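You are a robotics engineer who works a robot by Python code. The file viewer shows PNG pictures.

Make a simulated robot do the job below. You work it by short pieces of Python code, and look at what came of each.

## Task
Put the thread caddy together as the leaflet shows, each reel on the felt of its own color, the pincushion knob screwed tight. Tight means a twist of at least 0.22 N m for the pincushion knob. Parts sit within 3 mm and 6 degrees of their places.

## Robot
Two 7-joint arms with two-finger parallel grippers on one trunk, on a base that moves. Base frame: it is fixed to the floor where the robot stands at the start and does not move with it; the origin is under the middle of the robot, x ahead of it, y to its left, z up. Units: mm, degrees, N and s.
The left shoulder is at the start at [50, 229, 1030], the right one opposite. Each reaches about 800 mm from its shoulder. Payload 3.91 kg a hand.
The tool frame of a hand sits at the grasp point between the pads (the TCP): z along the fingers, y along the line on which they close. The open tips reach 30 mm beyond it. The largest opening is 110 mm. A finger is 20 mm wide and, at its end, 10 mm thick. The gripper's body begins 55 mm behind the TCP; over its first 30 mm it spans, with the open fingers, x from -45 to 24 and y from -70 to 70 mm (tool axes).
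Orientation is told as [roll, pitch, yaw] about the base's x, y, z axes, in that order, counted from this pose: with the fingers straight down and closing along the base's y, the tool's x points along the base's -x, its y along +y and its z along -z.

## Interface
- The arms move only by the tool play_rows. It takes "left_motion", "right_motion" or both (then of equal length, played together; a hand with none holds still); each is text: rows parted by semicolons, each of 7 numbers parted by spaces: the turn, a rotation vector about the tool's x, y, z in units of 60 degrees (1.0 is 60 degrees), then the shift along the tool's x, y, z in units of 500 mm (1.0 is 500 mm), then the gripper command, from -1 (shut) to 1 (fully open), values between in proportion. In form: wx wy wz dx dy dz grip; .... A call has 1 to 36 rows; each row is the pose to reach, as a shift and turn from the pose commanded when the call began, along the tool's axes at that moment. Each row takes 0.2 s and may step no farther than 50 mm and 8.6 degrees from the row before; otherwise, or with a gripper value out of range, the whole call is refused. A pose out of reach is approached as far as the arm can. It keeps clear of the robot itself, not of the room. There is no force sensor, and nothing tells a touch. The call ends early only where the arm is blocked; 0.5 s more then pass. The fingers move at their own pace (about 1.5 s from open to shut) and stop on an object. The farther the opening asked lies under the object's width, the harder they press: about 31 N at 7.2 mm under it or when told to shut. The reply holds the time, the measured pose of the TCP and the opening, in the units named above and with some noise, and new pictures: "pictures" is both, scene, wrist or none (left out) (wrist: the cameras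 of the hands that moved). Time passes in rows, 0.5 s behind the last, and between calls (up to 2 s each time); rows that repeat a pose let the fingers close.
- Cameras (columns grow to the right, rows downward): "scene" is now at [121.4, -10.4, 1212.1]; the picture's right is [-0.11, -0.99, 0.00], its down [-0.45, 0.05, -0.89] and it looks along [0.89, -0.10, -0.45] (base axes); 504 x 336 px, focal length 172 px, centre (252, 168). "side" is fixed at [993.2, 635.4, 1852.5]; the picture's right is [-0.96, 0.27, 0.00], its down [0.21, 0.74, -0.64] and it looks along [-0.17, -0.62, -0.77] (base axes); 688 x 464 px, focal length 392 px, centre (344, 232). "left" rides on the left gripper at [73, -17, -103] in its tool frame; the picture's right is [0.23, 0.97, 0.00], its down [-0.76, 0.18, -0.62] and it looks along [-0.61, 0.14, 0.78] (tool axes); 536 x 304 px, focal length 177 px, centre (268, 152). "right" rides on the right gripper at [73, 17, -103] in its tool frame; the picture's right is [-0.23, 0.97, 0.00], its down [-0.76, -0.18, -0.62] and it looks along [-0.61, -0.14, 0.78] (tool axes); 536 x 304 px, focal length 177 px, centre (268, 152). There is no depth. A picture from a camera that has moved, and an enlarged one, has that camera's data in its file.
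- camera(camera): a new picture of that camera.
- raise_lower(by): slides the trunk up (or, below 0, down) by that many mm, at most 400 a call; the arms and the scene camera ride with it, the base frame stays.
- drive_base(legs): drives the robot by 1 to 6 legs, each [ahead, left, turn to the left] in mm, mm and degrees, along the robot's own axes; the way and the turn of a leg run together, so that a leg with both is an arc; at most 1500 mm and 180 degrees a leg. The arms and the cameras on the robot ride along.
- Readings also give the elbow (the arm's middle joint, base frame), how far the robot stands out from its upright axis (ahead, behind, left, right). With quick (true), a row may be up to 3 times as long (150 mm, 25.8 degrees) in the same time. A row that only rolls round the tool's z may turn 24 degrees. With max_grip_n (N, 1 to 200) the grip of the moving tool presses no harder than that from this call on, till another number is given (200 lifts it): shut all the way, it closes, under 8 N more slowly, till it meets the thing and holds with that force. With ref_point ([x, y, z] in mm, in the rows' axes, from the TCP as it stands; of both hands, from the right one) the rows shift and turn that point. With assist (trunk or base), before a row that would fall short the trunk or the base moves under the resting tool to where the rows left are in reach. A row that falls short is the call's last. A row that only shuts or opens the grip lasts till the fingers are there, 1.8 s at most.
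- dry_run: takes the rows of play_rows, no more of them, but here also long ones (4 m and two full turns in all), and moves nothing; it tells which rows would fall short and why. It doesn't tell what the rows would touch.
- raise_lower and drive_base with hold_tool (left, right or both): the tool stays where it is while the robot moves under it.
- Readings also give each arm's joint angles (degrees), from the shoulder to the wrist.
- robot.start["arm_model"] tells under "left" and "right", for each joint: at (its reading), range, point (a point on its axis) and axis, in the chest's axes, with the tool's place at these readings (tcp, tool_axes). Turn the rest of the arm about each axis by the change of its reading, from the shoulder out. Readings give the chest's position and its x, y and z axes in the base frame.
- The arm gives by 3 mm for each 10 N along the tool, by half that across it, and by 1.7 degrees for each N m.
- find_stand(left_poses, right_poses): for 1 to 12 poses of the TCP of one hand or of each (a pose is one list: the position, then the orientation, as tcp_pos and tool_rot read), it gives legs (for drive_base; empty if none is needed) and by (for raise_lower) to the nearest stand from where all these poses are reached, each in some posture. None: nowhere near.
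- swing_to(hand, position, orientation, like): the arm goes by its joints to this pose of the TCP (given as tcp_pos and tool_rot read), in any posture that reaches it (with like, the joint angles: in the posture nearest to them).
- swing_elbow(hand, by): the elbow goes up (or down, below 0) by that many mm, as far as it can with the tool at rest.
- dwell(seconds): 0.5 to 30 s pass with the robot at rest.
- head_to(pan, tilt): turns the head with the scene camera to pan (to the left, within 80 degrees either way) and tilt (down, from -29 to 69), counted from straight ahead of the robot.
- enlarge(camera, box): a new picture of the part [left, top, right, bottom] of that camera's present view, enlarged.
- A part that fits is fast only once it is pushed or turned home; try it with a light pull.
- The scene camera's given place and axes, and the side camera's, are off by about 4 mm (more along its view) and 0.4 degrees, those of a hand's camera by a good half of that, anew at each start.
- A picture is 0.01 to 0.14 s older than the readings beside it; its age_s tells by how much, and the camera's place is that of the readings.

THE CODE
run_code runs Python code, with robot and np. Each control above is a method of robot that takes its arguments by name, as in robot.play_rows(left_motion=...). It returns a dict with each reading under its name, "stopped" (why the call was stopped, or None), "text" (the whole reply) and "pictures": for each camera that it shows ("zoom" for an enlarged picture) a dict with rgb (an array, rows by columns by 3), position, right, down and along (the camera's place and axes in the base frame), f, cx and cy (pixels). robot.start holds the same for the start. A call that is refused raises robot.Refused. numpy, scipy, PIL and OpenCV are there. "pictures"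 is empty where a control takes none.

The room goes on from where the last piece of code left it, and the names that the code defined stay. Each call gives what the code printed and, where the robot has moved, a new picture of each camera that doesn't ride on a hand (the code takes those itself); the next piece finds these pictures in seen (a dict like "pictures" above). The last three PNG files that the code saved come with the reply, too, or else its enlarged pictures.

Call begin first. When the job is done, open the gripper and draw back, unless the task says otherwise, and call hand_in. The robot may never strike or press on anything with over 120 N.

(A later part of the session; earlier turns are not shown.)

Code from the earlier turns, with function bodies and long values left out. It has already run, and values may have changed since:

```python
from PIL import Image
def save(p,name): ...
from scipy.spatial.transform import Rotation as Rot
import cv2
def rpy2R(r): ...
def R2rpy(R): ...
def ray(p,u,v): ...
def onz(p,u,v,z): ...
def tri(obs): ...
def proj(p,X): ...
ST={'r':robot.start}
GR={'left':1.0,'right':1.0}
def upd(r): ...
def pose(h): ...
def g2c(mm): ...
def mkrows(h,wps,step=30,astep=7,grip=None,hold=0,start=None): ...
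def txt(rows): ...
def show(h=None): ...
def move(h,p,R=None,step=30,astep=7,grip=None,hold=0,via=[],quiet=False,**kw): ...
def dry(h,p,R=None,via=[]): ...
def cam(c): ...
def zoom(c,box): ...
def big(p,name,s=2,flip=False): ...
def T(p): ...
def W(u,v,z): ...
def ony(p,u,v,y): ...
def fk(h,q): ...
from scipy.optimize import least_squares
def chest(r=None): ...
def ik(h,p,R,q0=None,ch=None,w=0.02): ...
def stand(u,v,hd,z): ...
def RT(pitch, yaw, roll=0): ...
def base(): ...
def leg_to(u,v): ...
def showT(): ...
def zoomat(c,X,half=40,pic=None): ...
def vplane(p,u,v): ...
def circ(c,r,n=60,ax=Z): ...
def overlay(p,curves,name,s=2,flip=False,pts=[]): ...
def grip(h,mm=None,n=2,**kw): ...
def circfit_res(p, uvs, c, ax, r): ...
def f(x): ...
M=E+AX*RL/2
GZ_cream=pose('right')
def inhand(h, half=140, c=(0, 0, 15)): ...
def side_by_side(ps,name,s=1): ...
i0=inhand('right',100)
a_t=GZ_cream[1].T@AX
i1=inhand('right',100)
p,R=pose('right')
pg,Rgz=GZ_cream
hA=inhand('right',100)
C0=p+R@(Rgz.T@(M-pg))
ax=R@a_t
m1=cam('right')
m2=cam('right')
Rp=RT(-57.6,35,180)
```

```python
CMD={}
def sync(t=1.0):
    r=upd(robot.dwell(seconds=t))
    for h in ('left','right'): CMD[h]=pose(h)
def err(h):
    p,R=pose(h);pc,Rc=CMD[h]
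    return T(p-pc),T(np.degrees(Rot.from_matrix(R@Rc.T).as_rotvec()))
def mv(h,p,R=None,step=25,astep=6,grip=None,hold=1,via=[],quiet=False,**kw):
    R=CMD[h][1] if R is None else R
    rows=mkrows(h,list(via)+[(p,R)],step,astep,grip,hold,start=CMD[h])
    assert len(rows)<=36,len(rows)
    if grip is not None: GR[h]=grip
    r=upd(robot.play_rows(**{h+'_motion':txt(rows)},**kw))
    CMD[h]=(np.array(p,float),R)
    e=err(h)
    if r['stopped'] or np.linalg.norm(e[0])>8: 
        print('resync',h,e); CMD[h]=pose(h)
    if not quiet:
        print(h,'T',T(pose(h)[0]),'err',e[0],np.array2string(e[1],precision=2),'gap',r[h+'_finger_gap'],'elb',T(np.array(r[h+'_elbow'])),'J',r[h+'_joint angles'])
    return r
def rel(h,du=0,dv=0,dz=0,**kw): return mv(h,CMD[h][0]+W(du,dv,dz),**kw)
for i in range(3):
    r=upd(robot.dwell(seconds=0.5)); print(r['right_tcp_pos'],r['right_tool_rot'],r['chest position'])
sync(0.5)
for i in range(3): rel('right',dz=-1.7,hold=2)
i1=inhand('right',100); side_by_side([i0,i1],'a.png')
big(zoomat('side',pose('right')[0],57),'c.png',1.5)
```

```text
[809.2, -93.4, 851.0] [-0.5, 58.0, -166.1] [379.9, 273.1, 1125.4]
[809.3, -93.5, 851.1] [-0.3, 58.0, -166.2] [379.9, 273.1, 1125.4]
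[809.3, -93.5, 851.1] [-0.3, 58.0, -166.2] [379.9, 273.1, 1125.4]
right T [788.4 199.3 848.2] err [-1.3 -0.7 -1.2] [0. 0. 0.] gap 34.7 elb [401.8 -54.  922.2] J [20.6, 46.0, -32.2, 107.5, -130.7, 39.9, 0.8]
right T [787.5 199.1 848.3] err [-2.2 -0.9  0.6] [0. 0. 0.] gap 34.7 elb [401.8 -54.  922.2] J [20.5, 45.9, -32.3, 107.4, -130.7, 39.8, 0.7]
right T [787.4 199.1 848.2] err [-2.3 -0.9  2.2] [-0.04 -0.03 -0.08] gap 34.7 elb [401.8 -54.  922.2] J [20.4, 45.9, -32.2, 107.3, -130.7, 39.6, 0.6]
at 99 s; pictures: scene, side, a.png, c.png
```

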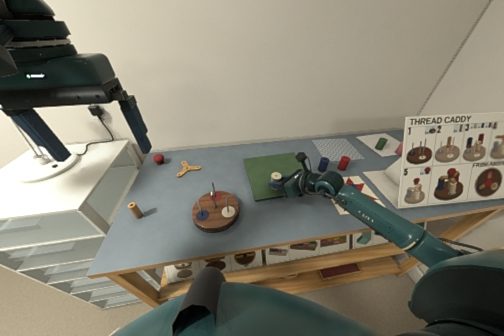

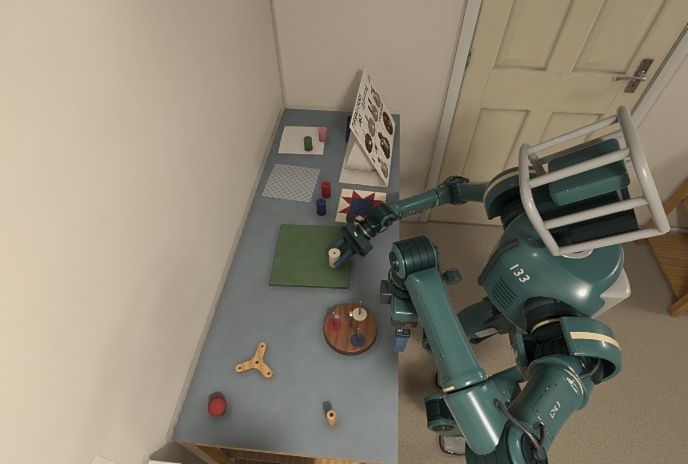

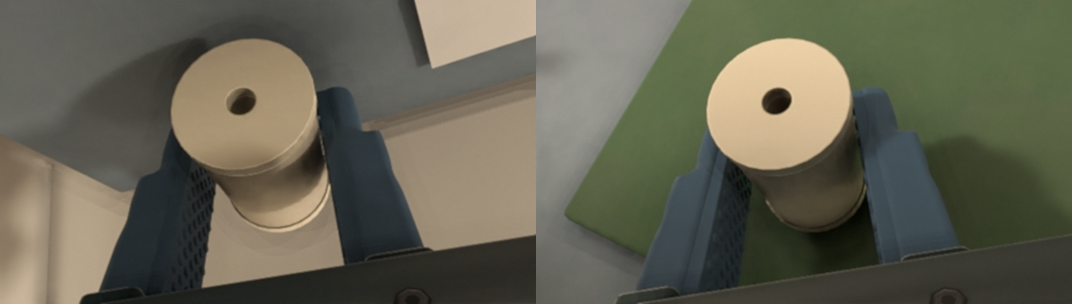

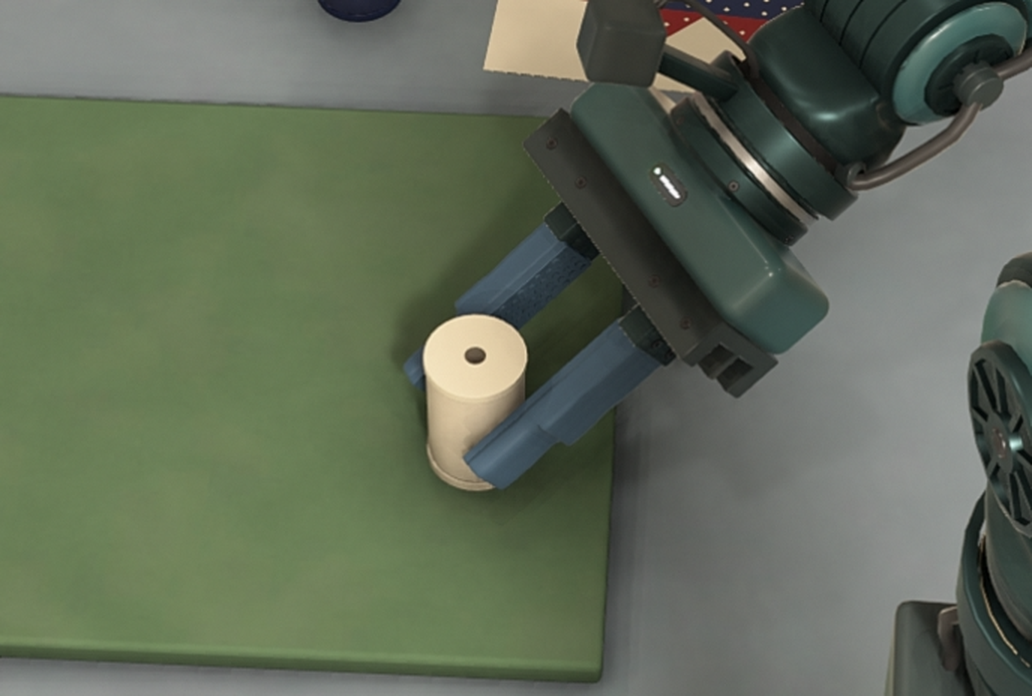

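```python
rel('right',du=-1,dz=1.5,hold=1)
grip('right',62,n=3)
p,R=CMD['right']
mv('right',p-R[:,2]*70+[0,0,40],R,via=[(p-R[:,2]*45,R)],step=12)
big(zoomat('side',W(800,210,840),57),'c.png',1.5)
```

```text
right T [787.2 199.2 848.3] err [-1.6 -0.8  0.8] [-0.09 -0.06 -0.07] gap 34.7 elb [401.8 -56.8 918.5] J [20.3, 45.9, -32.2, 107.5, -130.9, 39.6, 0.7]
right gap 61.6 T [786.8 199.7 847.8] [  -0.7   57.9 -145.4]
right T [740.4 166.5 925.2] err [0.3 0.5 0.6] [0.12 0.2  0.34] gap 61.6 elb [ 372.6 -103.6  975.6] J [15.9, 60.5, -22.6, 122.5, -122.1, 43.9, 7.0]
at 103 s; pictures: scene, side, c.png
```

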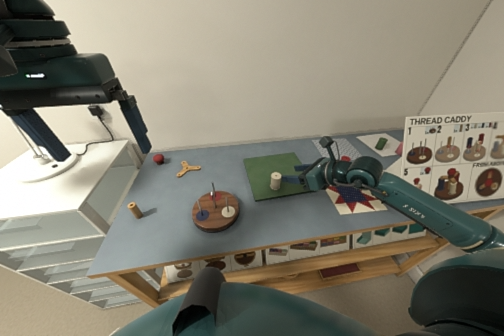

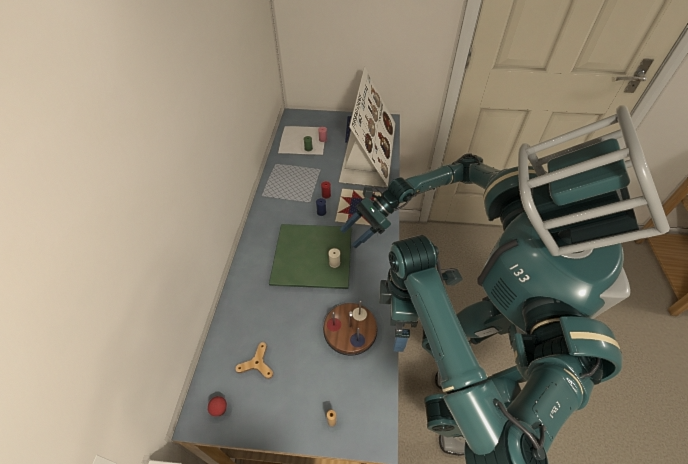

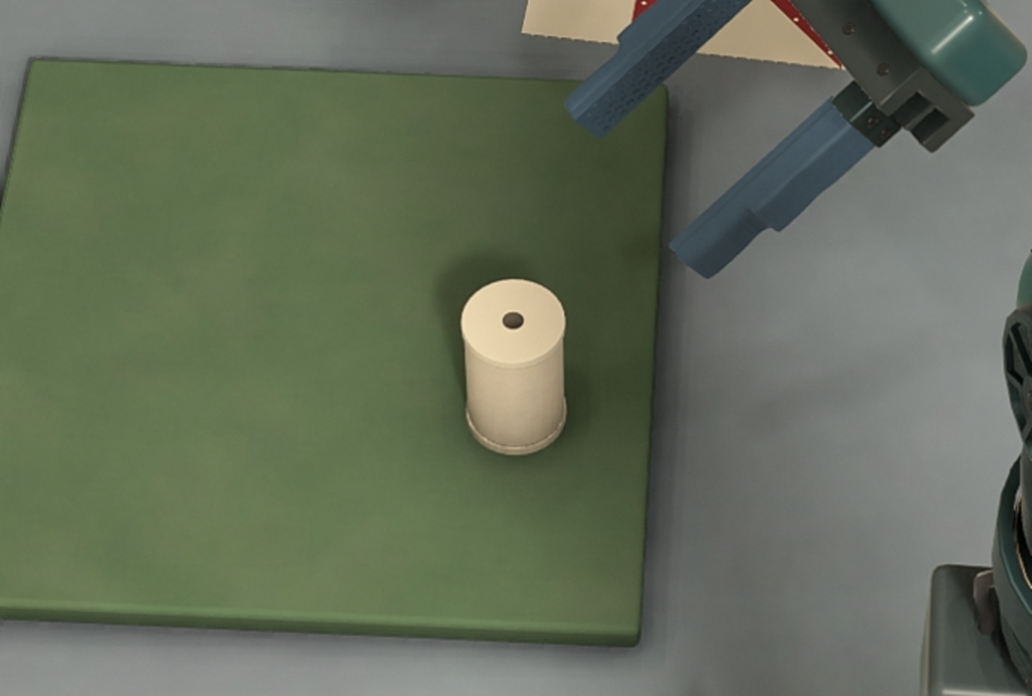

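```python
mv('right',W(720,120,1000),RT(-40,25,90),astep=8)
mv('right',W(720,120,1020),RT(-10,0,0),astep=8)
CC=W(733,446,825)
mv('left',W(720,470,975),RT(0,0),grip=1.0)
p=cam('left'); big(p,'a.png',2)
print(proj(p,CC))
```

```text
right T [ 719.4  120.3 1000.8] err [-0.6  0.3  0.8] [-0.27  0.1   0.6 ] gap 61.6 elb [ 402.1 -129.3 1054. ] J [43.8, 70.6, -32.7, 125.3, -108.8, 71.2, -68.5]
right T [ 719.4  120.6 1020.5] err [-0.6  0.6  0.5] [-0.3   0.2   0.45] gap 61.6 elb [ 499.8  -81.7 1092.3] J [76.8, 55.1, -57.7, 108.3, -98.7, 106.4, -132.0]
left T [719.3 470.  975.9] err [-0.7 -0.   0.9] [0.  0.  0.3] gap 110.0 elb [ 583.   737.1 1195.3] J [105.4, 25.5, -102.6, 95.1, -76.6, 83.1, -112.7]
[249.1  87.2]
at 110 s; pictures: scene, side, a.png
```

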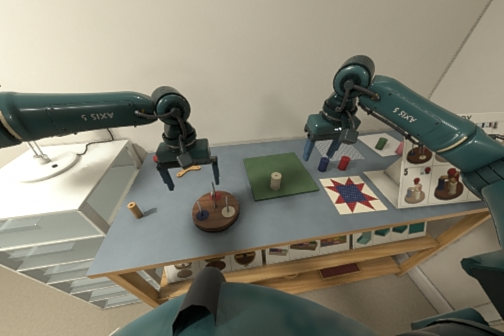

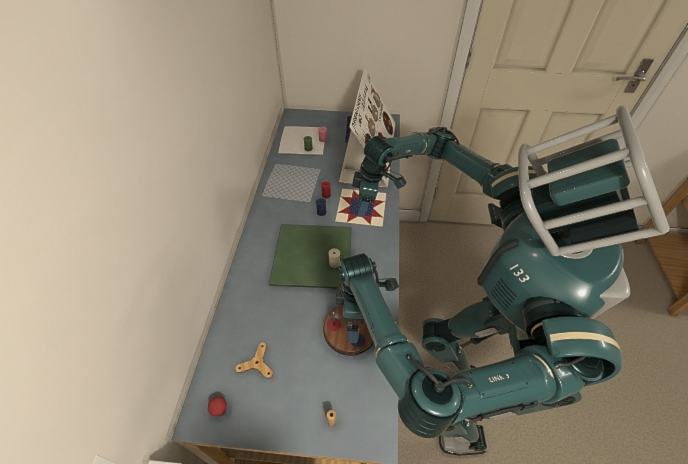

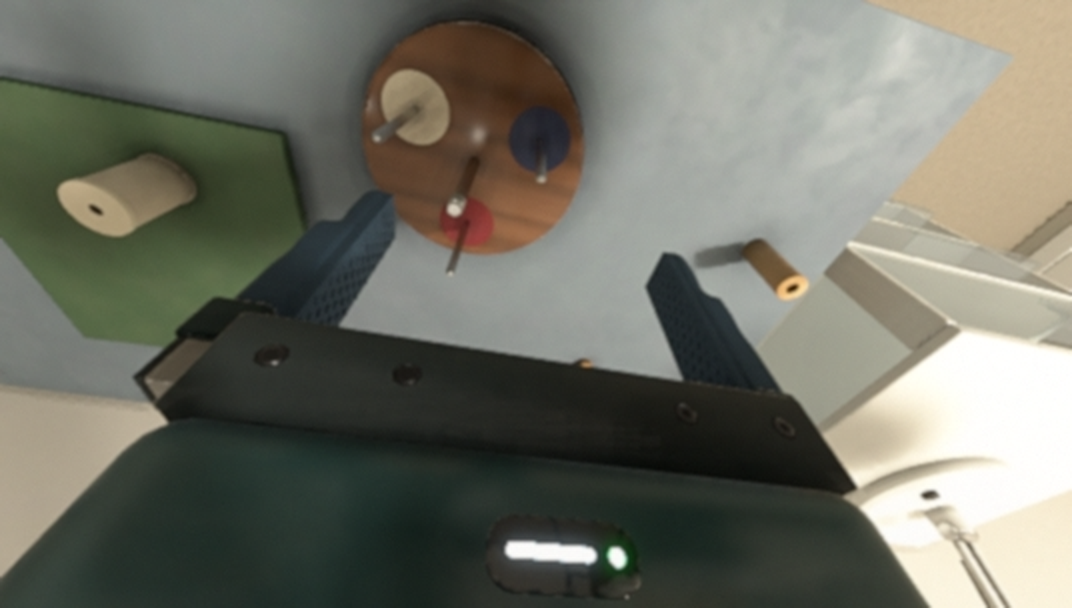

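```python
VL=[]
def grab(h,X,half,lst):
    z=zoomat(h,X,half); z['tcp']=pose(h); z['cam']=h; lst.append(z); return z
def look(h,pitch,yaw,dist=125,X=None,back=10,**kw):
    X=W(733,450,850) if X is None else X
    R=RT(pitch,yaw); p=X-R[:,2]*dist+R[:,0]*back
    mv(h,p,R,astep=8,quiet=True,hold=2,**kw); return R
for pitch,yaw,d in [(0,0,120),(0,-45,120),(-30,-45,150),(-30,0,150),(0,45,120),(0,90,120),(0,135,120),(0,180,120),(15,180,150),(0,90,190),(0,0,190)]:
    look('left',pitch,yaw,d,back=0); print(pitch,yaw,T(pose('left')[0]),err('left'),ST['r']['left_joint angles'])
    grab('left',W(733,450,850),100,VL)
def sheet(ps,name,cols=3,s=1):
    ims=[cv2.resize(p['rgb'] if isinstance(p,dict) else p,None,fx=s,fy=s) for p in ps]
    while len(ims)%cols: ims.append(np.zeros_like(ims[0]))
    Image.fromarray(np.vstack([np.hstack(ims[i:i+cols]) for i in range(0,len(ims),cols)])).save(name)
sheet(VL,'a.png')
```

```text
0 0 [733.  449.3 968.3] (array([ 0. , -0.7, -1.7]), array([ 0. ,  0. , -0.2])) [104.0, 21.1, -102.3, 89.8, -76.8, 83.0, -113.9]
0 -45 [733.3 449.4 968.5] (array([ 0.3, -0.6, -1.5]), array([-0.2, -0.1, -0.2])) [102.5, 21.5, -100.0, 89.8, -78.2, 84.6, -158.9]
-30 -45 [679.7 504.3 978.1] (array([-0.3,  1.3, -1.8]), array([-0.2, -0.1,  0.1])) [100.8, 52.2, -97.8, 126.4, -99.9, 60.5, -147.0]
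-30 0 [657.8 451.4 978.9] (array([-0.2,  1.4, -1. ]), array([ 0.2, -0. ,  0. ])) [102.7, 27.6, -97.5, 126.9, -111.6, 87.1, -79.4]
0 45 [733.1 450.6 969.9] (array([ 0.1,  0.6, -0.1]), array([-0.4,  0.2,  0.2])) [95.0, 22.4, -90.3, 89.9, -85.2, 91.5, -67.6]
0 90 [733.3 450.6 970.2] (array([0.3, 0.6, 0.2]), array([0.1, 0.3, 0. ])) [95.5, 22.1, -91.8, 89.8, -84.8, 90.6, -22.7]
0 135 [733.2 450.4 969.1] (array([ 0.2,  0.4, -0.9]), array([-0. ,  0.3,  0.2])) [96.0, 22.0, -92.4, 89.6, -84.2, 90.0, 22.5]
0 180 [733.1 450.4 968.7] (array([ 0.1,  0.4, -1.3]), array([0.3, 0.1, 0.1])) [98.3, 21.7, -95.0, 89.6, -82.3, 88.4, 67.3]
15 180 [696.5 451.1 993.8] (array([ 2.3,  1.1, -1.1]), array([-0.3,  0.3,  0.1])) [103.6, 27.3, -95.3, 110.1, -93.1, 84.5, 82.9]
0 90 [ 732.1  449.6 1039.1] (array([-0.9, -0.4, -0.9]), array([-0.1, -0.2, -0.2])) [103.3, 21.2, -88.9, 86.9, -78.0, 96.4, -24.0]
0 0 [ 732.2  449.7 1039.2] (array([-0.8, -0.3, -0.8]), array([ 0. ,  0. , -0.2])) [99.8, 21.0, -84.2, 86.8, -81.3, 99.7, -113.4]
at 130 s; pictures: scene, side, a.png
```

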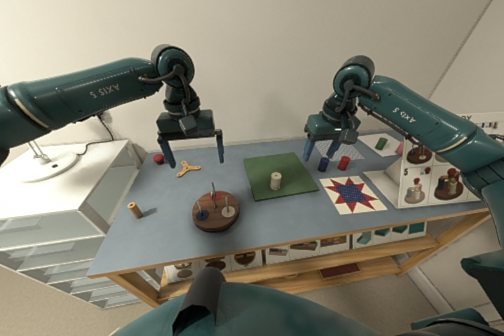

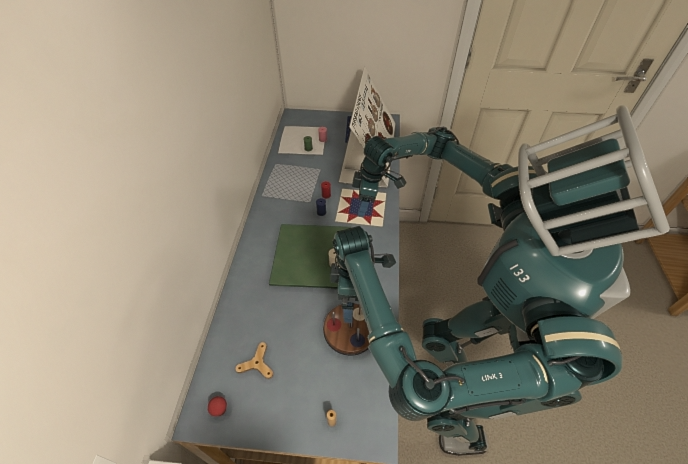

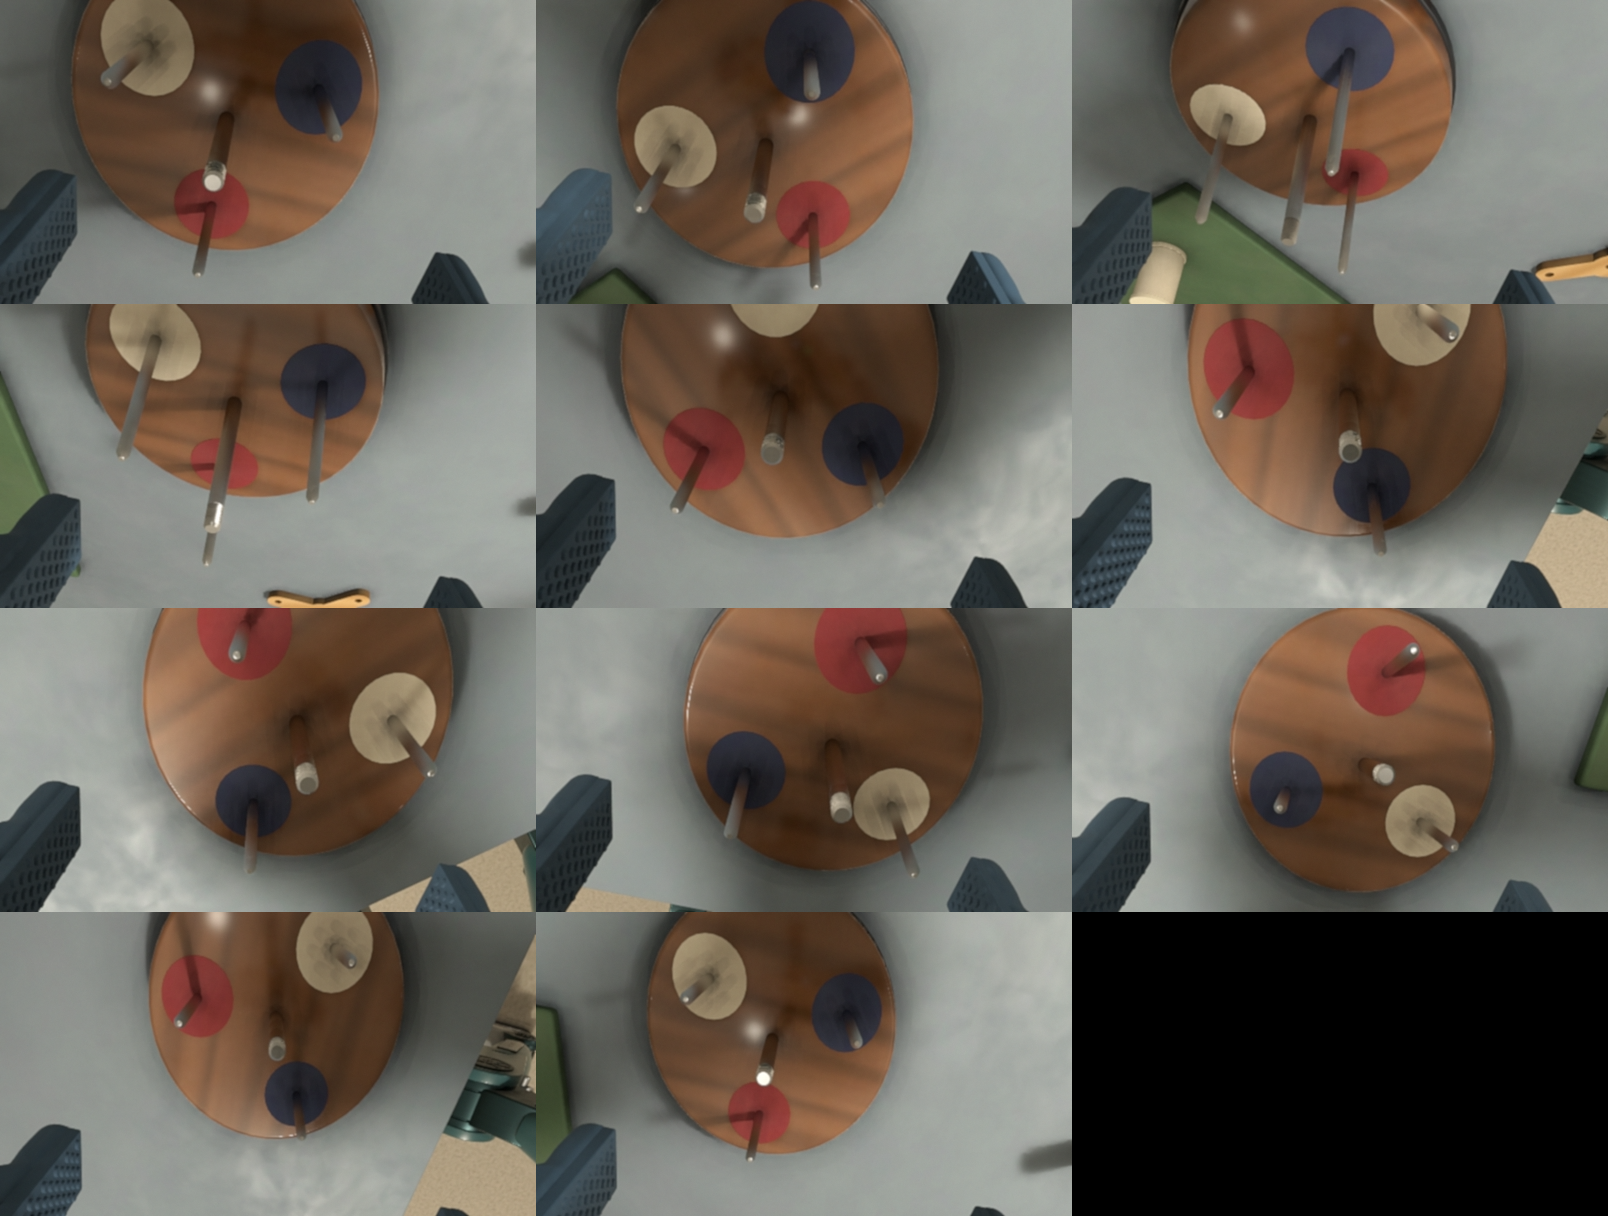

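```python
mv('left',W(700,700,1030),RT(0,0))
VR=[]
GR['right']=1.0
mv('right',W(720,350,1020),RT(0,0))
for pitch,yaw,d in [(0,0,190),(0,0,120),(0,40,120),(-30,45,150),(-30,0,150),(0,-45,120),(0,-90,120),(0,-135,120),(0,-180,120),(15,-180,150),(0,-90,190)]:
    look('right',pitch,yaw,d,back=15); print(pitch,yaw,T(pose('right')[0]),err('right'),ST['r']['right_joint angles'])
    grab('right',W(733,450,850),100,VR)
sheet(VR,'a.png')
```

```text
left T [ 700.1  703.2 1028.9] err [ 0.1  3.2 -1.1] [ 0.  -0.1  0. ] gap 110.0 elb [ 467.9  877.7 1148.4] J [97.3, 61.4, -82.1, 102.5, -83.4, 103.1, -138.1]
right T [ 719.4  352.4 1019.4] err [-0.6  2.4 -0.6] [-0.3  0.2  0.3] gap 110.2 elb [ 607.    79.3 1151.9] J [94.9, 19.2, -81.2, 89.6, -85.3, 100.9, -108.8]
0 0 [ 715.9  449.3 1039.3] (array([-2.1, -0.7, -0.7]), array([-0.4,  0.2,  0.2])) [97.8, 1.5, -80.9, 74.0, -84.8, 101.5, -106.3]
0 0 [714.6 449.3 970.1] (array([-3.4, -0.7,  0.1]), array([-0.4,  0.2,  0.3])) [91.4, 2.7, -85.4, 77.4, -89.6, 95.3, -105.2]
0 40 [718.3 440.8 969.6] (array([-3.2,  0.4, -0.4]), array([-0.3, -0.1,  0.7])) [91.4, 4.4, -85.4, 78.5, -89.8, 95.1, -146.2]
-30 45 [669.6 387.1 972.4] (array([-1.2, -0.7, -0. ]), array([ 0.1, -0.1,  0.5])) [86.2, 30.9, -83.7, 121.2, -112.0, 74.2, -133.2]
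-30 0 [641.3 451.1 972.7] (array([-3.7,  1.1,  0.3]), array([-0.2, -0. ,  0.1])) [87.9, 4.3, -88.1, 111.9, -120.3, 101.0, -75.9]
0 -45 [721.1 461.1 969.4] (array([-1.3,  0.5, -0.6]), array([-0.4,  0.1,  0.3])) [84.4, -0.3, -77.8, 74.3, -98.8, 100.6, -61.8]
0 -90 [732.3 466.2 968.3] (array([-0.7,  1.2, -1.7]), array([-0.4,  0.2,  0.3])) [84.0, -2.2, -76.8, 69.9, -100.3, 100.9, -19.5]
0 -135 [740.1 461.5 969.1] (array([-3.5,  0.9, -0.9]), array([-0.3, -0. ,  0. ])) [83.1, -2.1, -74.7, 68.6, -102.3, 102.0, 23.8]
0 -180 [747.8 450.1 968.6] (array([-0.2,  0.1, -1.4]), array([-0. ,  0.3,  0.2])) [82.9, -0.5, -74.6, 68.9, -102.1, 101.8, 67.3]
15 -180 [706.  449.2 998.1] (array([-2.7, -0.8, -0.7]), array([-0. ,  0.1,  0.3])) [87.4, 4.9, -79.2, 91.5, -107.4, 99.4, 83.6]
0 -90 [ 731.5  465.  1039.4] (array([-1.5, -0. , -0.6]), array([0. , 0. , 0.3])) [93.9, -2.3, -77.5, 68.1, -91.0, 102.9, -19.3]
at 154 s; pictures: scene, side, a.png
```

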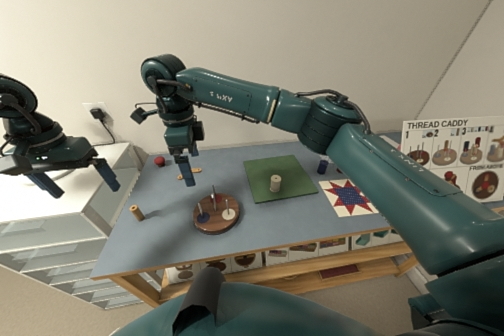

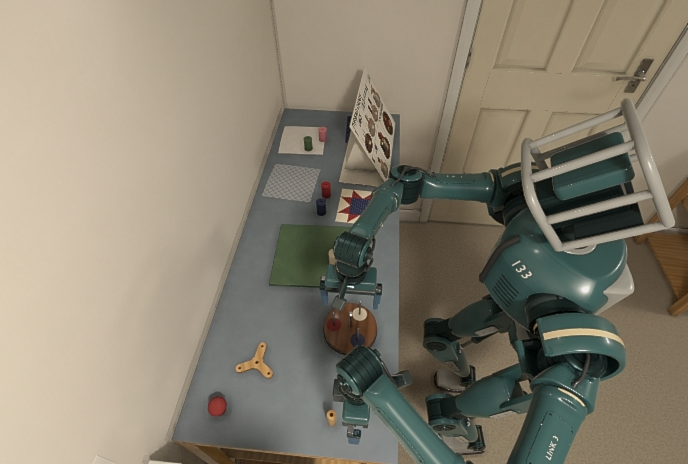

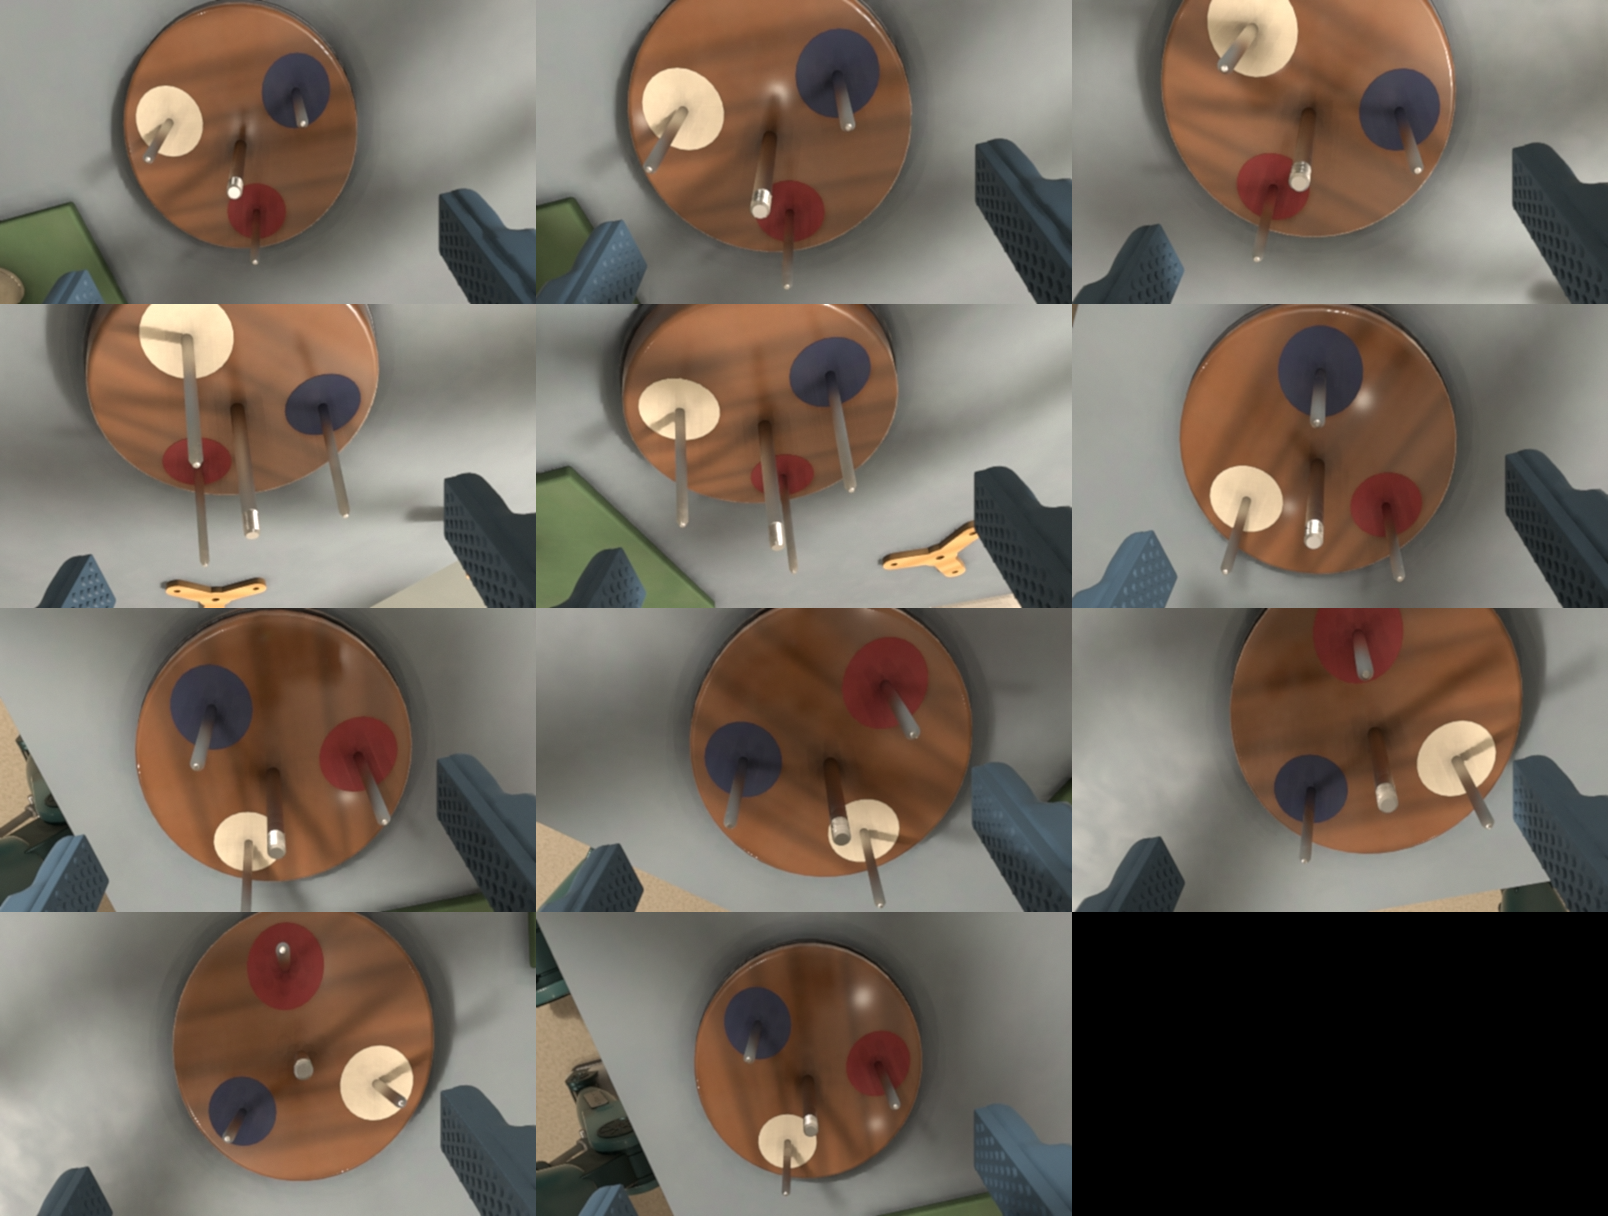

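```python
from scipy.ndimage import map_coordinates, gaussian_filter
# manual tips on the sheets (sheet px): cream, blue, red, centre
tl={0:[(108,80),(337,136),(199,272),(213,182)],1:[(639,209),(813,95),(816,286),(755,213)],2:[(1201,220),(1332,172),(1342,271),(1289,240)],3:[(122,457),(313,499),(207,563),(212,528)],
4:[None,(881,502),(676,510),(771,455)],5:[(1452,336),(1381,551),(1219,413),(1350,453)],6:[(431,772),(250,868),(236,656),(308,785)],7:[(914,874),(730,834),(880,677),(842,814)],8:[(1453,847),(1280,808),(1413,650),(1384,775)],9:[(351,963),(302,1134),(179,1022),(277,1054)],10:[(686,999),(857,1044),(751,1159),(763,1079)]}
tr={0:[(148,160),(303,124),(255,262),(234,191)],1:[(650,169),(850,126),(788,286),(760,211)],2:[(1224,68),(1418,170),(1257,259),(1299,183)],3:[(196,465),(346,514),(205,563),(252,535)],4:[(683,524),(852,489),(794,570),(777,545)],5:[(1226,572),(1317,423),(1400,578),(1313,541)],6:[None,(197,766),(385,822),(277,852)],7:[(881,904),(729,823),(915,735),(841,837)],8:[(1489,825),(1305,859),(1366,674),(1388,804)],9:[(402,1104),(227,1139),(282,950),(304,1071)],10:[(786,1192),(749,1058),(896,1106),(811,1130)]}
TIPOBS=[]
for VV,tt in ((VL,tl),(VR,tr)):
    for i,l in tt.items():
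        for k,q in enumerate(l):
            if q: TIPOBS.append((VV[i],k,q[0]-536*(i%3)+0.5,q[1]-304*(i//3)+0.5))
CAL={'left':np.zeros(6),'right':np.zeros(6)}
def corr(p,c=None):
    c=CAL[p['cam']] if c is None else c
    Rc=np.array([p['right'],p['down'],p['along']]).T
    u_,_,vt=np.linalg.svd(Rc);Rc=u_@vt
    R2=Rc@Rot.from_rotvec(np.radians(c[3:6])).as_matrix()
    q=dict(p); q.update(position=np.array(p['position'])+Rc@c[:3],right=R2[:,0],down=R2[:,1],along=R2[:,2]); return q
tips=np.array([tri([(p,u,v) for p,kk,u,v in TIPOBS if kk==k])[0] for k in range(4)])
print([T(t) for t in tips])
def f(x):
    cal={'left':x[:6],'right':x[6:12]};P=x[12:].reshape(4,3)
    return np.r_[np.concatenate([proj(corr(p,cal[p['cam']]),P[k])-[u,v] for p,k,u,v in TIPOBS]),x[:3]/3,x[3:6]/.3,x[6:9]/3,x[9:12]/.3]
x0=np.r_[np.zeros(12),tips.ravel()]
print('rms before',np.sqrt(np.mean(f(x0)**2)))
s=least_squares(f,x0,loss='soft_l1'); print('rms',np.sqrt(np.mean(s.fun**2)))
np.set_printoptions(precision=2,suppress=True)
print(s.x[:12]); tips=s.x[12:].reshape(4,3); print([T(t) for t in tips])
CAL={'left':s.x[:6].copy(),'right':s.x[6:12].copy()}
res=s.fun[:-12].reshape(-1,2)
for j,p in enumerate(VL+VR): print(j,np.mean([res[i] for i,o in enumerate(TIPOBS) if o[0] is p],axis=0),end=' | ')
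```

```text
[array([708. , 390.8, 894. ]), array([708.5, 471.9, 893.5]), array([778.7, 431. , 893.7]), array([731.8, 431.2, 902.1])]
rms before 3.6497080301223233
rms 1.6202994363548604
[ 3.42  2.02 -3.88 -0.26 -0.17 -0.52  0.13  0.42 -4.7  -0.02 -0.04 -0.43]
[array([707.6 , 390.03, 895.43]), array([707.5 , 472.57, 894.7 ]), array([779.32, 431.52, 895.09]), array([731.52, 431.43, 903.57])]
0 [ 0.39 -0.37] | 1 [1.47 1.06] | 2 [1.59 0.28] | 3 [0.1  0.44] | 4 [0.85 0.11] | 5 [-0.64 -0.15] | 6 [-1.47 -2.47] | 7 [0.63 4.34] | 8 [-0.12  0.6 ] | 9 [-1.85 -0.51] | 10 [-0.7  -0.89] | 11 [-0.28 -1.34] | 12 [-0.99  0.76] | 13 [ 1.77 -0.53] | 14 [-1.27 -2.76] | 15 [2.32 1.35] | 16 [ 1.17 -0.85] | 17 [-1.82  0.38] | 18 [-0.05 -0.67] | 19 [-0.6   3.85] | 20 [ 1.47 -0.76] | 21 [-0.59  2.18] |
at 154 s; pictures: none, as the robot has not moved
```

```python
def edges(p,pts3,nrm_hint=None,rng=8,minmag=6,closed=True):
    """find the strongest colour edge along the image normals of a projected curve"""
    im=p.get('_sm')
    if im is None: im=p['_sm']=gaussian_filter(p['rgb'].astype(float),(0.8,0.8,0))
    uv=proj(p,pts3); t=np.gradient(uv,axis=0); n=np.c_[t[:,1],-t[:,0]]; n/=np.linalg.norm(n,axis=1)[:,None]
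    ss=np.arange(-rng,rng+.01,.25); out=[]
    H,Wd=im.shape[:2]
    for i in range(len(uv)):
        q=uv[i]+np.outer(ss,n[i])-0.5
        if q.min()<1 or q[:,0].max()>Wd-2 or q[:,1].max()>H-2: continue
        pr=np.stack([map_coordinates(im[...,c],[q[:,1],q[:,0]],order=1) for c in range(3)],1)
        g=np.linalg.norm(pr[4:]-pr[:-4],axis=1); j=np.argmax(g)
        if g[j]<minmag or j in (0,len(g)-1): continue
        out.append((i,uv[i]+ss[j+2]*n[i],n[i]))
    return out
VV=[corr(p) for p in VL+VR]
ctr=tips[:3].mean(0)
ang=np.degrees(np.arctan2(*(tips[:3]-ctr)[:,1::-1].T)); print(ang)
def caddy(x): # cx,cy,yaw,r,zfelt,rfelt,ztip,zctr
    a=np.radians(x[2]+np.array([-120,120,0]))
    P=np.c_[x[0]+x[3]*np.cos(a),x[1]+x[3]*np.sin(a),np.full(3,x[4])]
    return P
xc=np.array([ctr[0],ctr[1],ang[2],47.7,824,21,895,903.5])
dv=np.zeros((len(VV),6))
tobs=[[(k,u,v) for p,k,u,v in TIPOBS if p is p0] for p0 in VL+VR]
from scipy.sparse import lil_matrix
for it,rng in enumerate((10,5,3)):
    EO=[]
    for j,p in enumerate(VV):
        q=corr(p,dv[j]); P=caddy(xc); l=[]
        for k in range(3):
            e=edges(q,circ(P[k],xc[5],40),rng=rng)
            if e: l.append((k,np.array([a[0] for a in e]),np.array([a[1] for a in e]),np.array([a[2] for a in e])))
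        EO.append(l)
    def f(x):
        xc_=x[:8];P=caddy(xc_);out=[]
        tp=np.r_[np.c_[P[:,:2],np.full(3,xc_[6])],[[xc_[0],xc_[1],xc_[7]]]]
        cs=[circ(P[k],xc_[5],40) for k in range(3)]
        for j,p in enumerate(VV):
            d=x[8+6*j:14+6*j];q=corr(p,d)
            for k,idx,uv,n in EO[j]: out.append(np.sum((proj(q,cs[k][idx])-uv)*n,1))
            for k,u,v in tobs[j]: out.append((proj(q,tp[k])-[u,v])*0.7)
            out.append(d[:3]/1.5);out.append(d[3:]/0.35)
        return np.concatenate(out)
    s=least_squares(f,np.r_[xc,dv.ravel()],loss='soft_l1',f_scale=0.7,max_nfev=12)
    xc=s.x[:8];dv=s.x[8:].reshape(-1,6); print(xc,T(np.r_[xc[:2],0]),np.median(np.abs(s.fun)))
print(dv)
P=caddy(xc)
overlay(corr(VV[14],dv[14]),[circ(P[k],xc[5]) for k in range(3)]+[np.array([P[k],[*P[k,:2],xc[6]]]) for k in range(3)]+[circ([xc[0],xc[1],xc[7]],4)],'a.png')
```

```text
[-140.8    99.39  -20.62]
[837.05 144.12 -20.79  47.84 822.38  21.31 894.43 902.99] [731.32 431.97   0.  ] 0.22740624587460623
[837.16 144.17 -20.84  47.77 822.71  21.3  894.65 903.2 ] [731.4  432.06   0.  ] 0.22848046728558544
[837.16 144.2  -20.86  47.77 822.71  21.3  894.67 903.21] [731.4  432.08   0.  ] 0.24282187434103447
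[[-1.01  0.29  0.22  0.17  0.47  0.61]
 [-0.5   0.07  1.67  0.1   0.41  0.56]
 [-0.39  0.16  0.78  0.14  0.4   0.54]
 [-1.38  0.46  0.81  0.14  0.4   0.75]
 [-0.61 -0.23  1.19 -0.08  0.35  0.49]
 [-1.23 -0.35  0.82 -0.12  0.18  0.49]
 [-1.49 -0.87  1.24  0.08  0.11  0.45]
 [-1.68  0.88  1.19 -0.02  0.33  0.49]
 [-0.6   0.07  0.28  0.03 -0.09  0.28]
 [-1.18  0.32 -0.81 -0.03  0.02  0.31]
 [-1.    0.32 -0.92  0.02  0.26  0.46]
 [-0.4  -0.27 -0.03  0.1   0.2   0.18]
 [-0.56  0.73 -0.48  0.16  0.32  0.2 ]
 [ 0.25 -0.19  0.08 -0.06  0.31  0.2 ]
 [-0.93 -1.3  -1.24 -0.04  0.22  0.3 ]
 [ 0.53  0.9  -1.29  0.13  0.29  0.35]
 [ 0.26 -0.41 -1.11  0.1   0.2   0.17]
 [-0.91 -0.07 -0.24  0.1   0.06  0.22]
 [-0.59 -0.09 -0.36  0.21  0.    0.28]
 [-0.93  1.37  0.46  0.01  0.08  0.17]
 [ 0.01 -0.79  0.54 -0.17  0.03  0.12]
 [-0.67  0.76 -0.68  0.1   0.07  0.18]]
at 154 s; pictures: a.png
```

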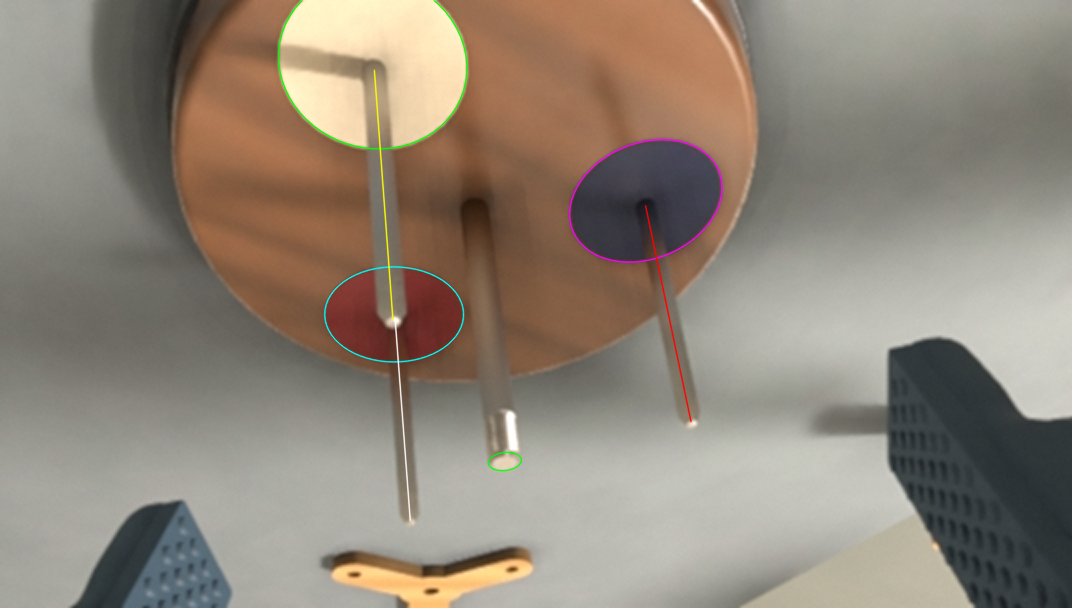

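```python
def compose(c,d):
    R1=Rot.from_rotvec(np.radians(c[3:]));R2=Rot.from_rotvec(np.radians(d[3:]))
    return np.r_[c[:3]+R1.apply(d[:3]),np.degrees((R1*R2).as_rotvec())]
CAL={'left':compose(CAL['left'],dv[:11].mean(0)),'right':compose(CAL['right'],dv[11:].mean(0))}; print(CAL)
XC=xc.copy()
def hz(h,X,half):
    z=zoomat(h,X,half); z['cam']=h; z['tcp']=pose(h); return corr(z)
def hfull(h):
    z=cam(h); z['cam']=h; z['tcp']=pose(h); return corr(z)
mv('right',W(720,250,1030),RT(0,0),astep=8)
SL0=W(765,665,840)
SV=[]
for pitch,yaw,d in [(-30,-20,120),(0,45,100),(0,0,90)]:
    look('left',pitch,yaw,d,X=SL0,back=0); SV.append(hz('left',SL0,60))
sheet(SV,'a.png',cols=2,s=1.5)
```

```text
{'left': array([ 2.41,  2.13, -3.29, -0.22,  0.08, -0.03]), 'right': array([-0.23,  0.48, -5.1 ,  0.04,  0.12, -0.21])}
right T [ 718.43  250.33 1028.7 ] err [-1.57  0.33 -1.3 ] [0.1 0.  0.4] gap 110.2 elb [ 569.56   -4.33 1157.  ] J [95.5, 36.3, -81.6, 98.5, -83.7, 100.8, -117.1]
at 162 s; pictures: scene, side, a.png
```

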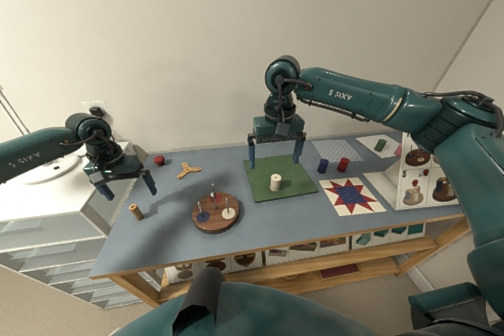

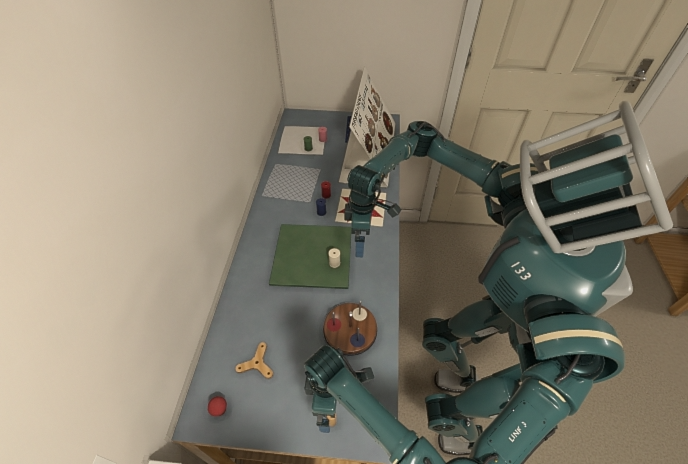

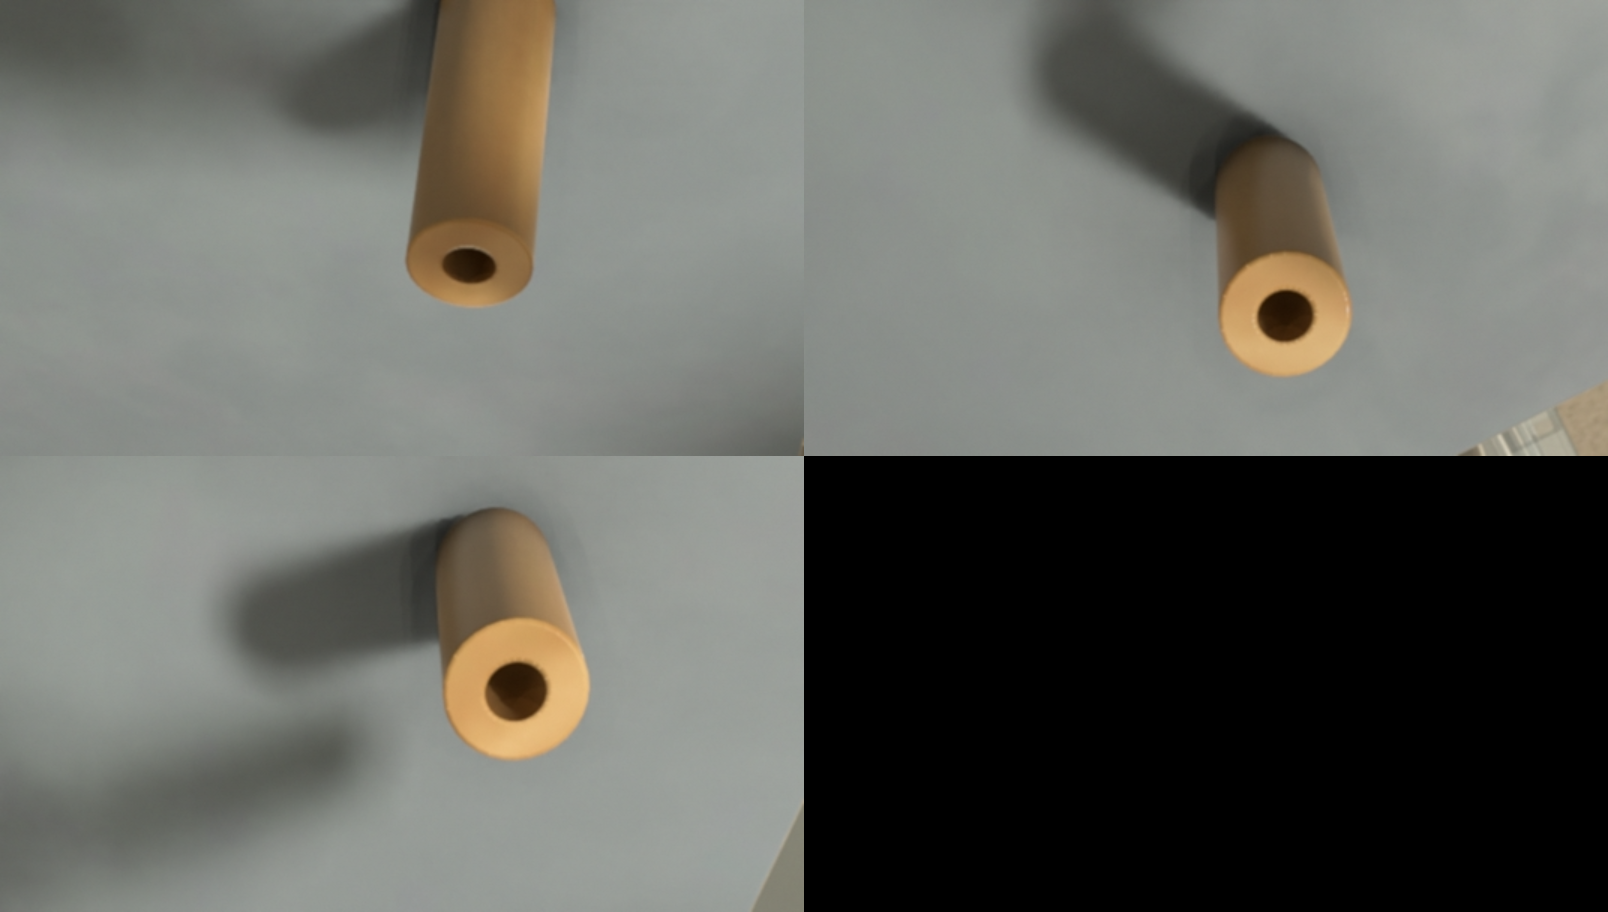

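```python
SLT,e=tri([(SV[0],469/1.5,265/1.5),(SV[1],(1285.5-804)/1.5,315.5/1.5),(SV[2],516.5/1.5,(691-456)/1.5)]); print(T(SLT),e)
def radius_at(p,c,uvs):
    return [round(float(np.linalg.norm(onz(p,u,v,c[2])[:2]-c[:2])),2) for u,v in uvs]
c2=onz(SV[2],516.5/1.5,235/1.5,SLT[2])
print(radius_at(SV[2],c2,np.array([(445,235),(590,232),(520,162),(513,304),(485,235),(548,235),(517,206),(516,265)])/1.5))
overlay(SV[2],[circ(c2,11),circ(c2,4.7),circ([*c2[:2],800],11)],'a.png')
```

```text
[756.8  683.12 857.8 ] [0.3, 0.72, 0.86]
[11.04, 11.32, 11.22, 11.46, 4.87, 4.87, 4.57, 4.88]
at 162 s; pictures: a.png
```

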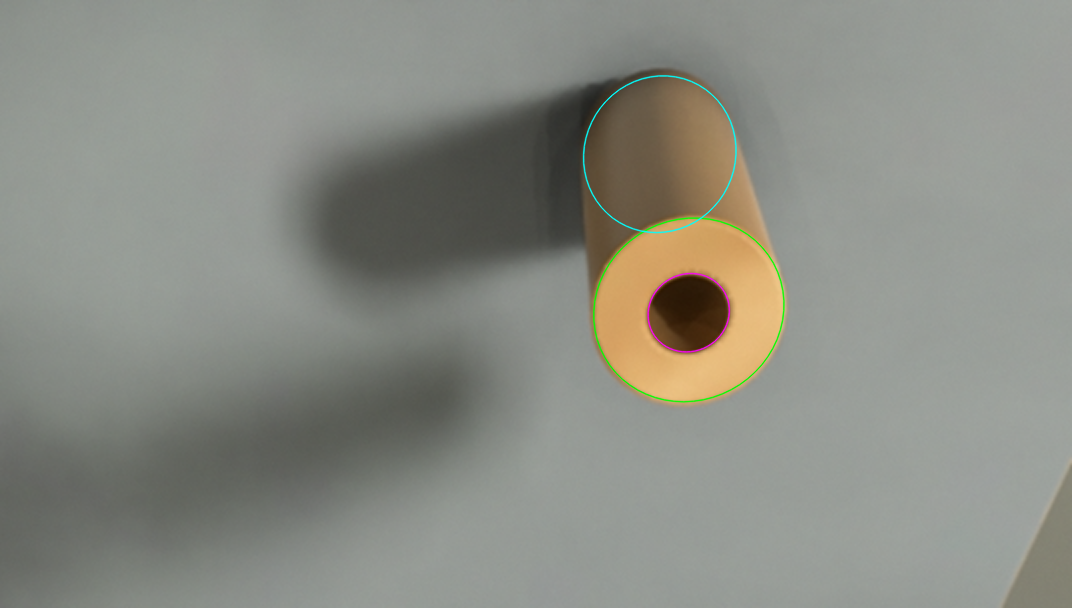

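```python
def goto(h,p,R=None,tol=0.4,n=3,**kw):
    """move, then trim the commanded pose until the reading is at p"""
    p=np.array(p,float); R=CMD[h][1] if R is None else R
    r=mv(h,p,R,quiet=True,**kw)
    for i in range(n):
        e=p-pose(h)[0]
        if np.linalg.norm(e)<tol or r['stopped']: break
        r=mv(h,CMD[h][0]+0.8*e,CMD[h][1],quiet=True,hold=1)
    print(h,'T',T(pose(h)[0]),'off',T(pose(h)[0]-p),'roterr',T(np.degrees(Rot.from_matrix(pose(h)[1]@R.T).as_rotvec())),'gap',r[h+'_finger_gap'])
    return r
SLT=np.r_[c2[:2],858.5]
goto('left',SLT+[0,0,45],RT(0,0),grip=g2c(46),hold=3)
goto('left',np.r_[SLT[:2],852],RT(0,0),step=10)
z=hz('left',SLT-[0,0,15],90)
overlay(z,[circ(SLT,11.2),circ(SLT,4.8),circ([*SLT[:2],799.5],11.2)],'a.png')
```

```text
left T [758.24 683.4  902.5 ] off [ 1.66 -0.56 -1.  ] roterr [-0.1 -0.1 -0.2] gap 45.6
left T [754.56 684.35 852.6 ] off [-2.02  0.39  0.6 ] roterr [-0.1 -0.1 -0.2] gap 45.6
at 168 s; pictures: scene, side, a.png
```

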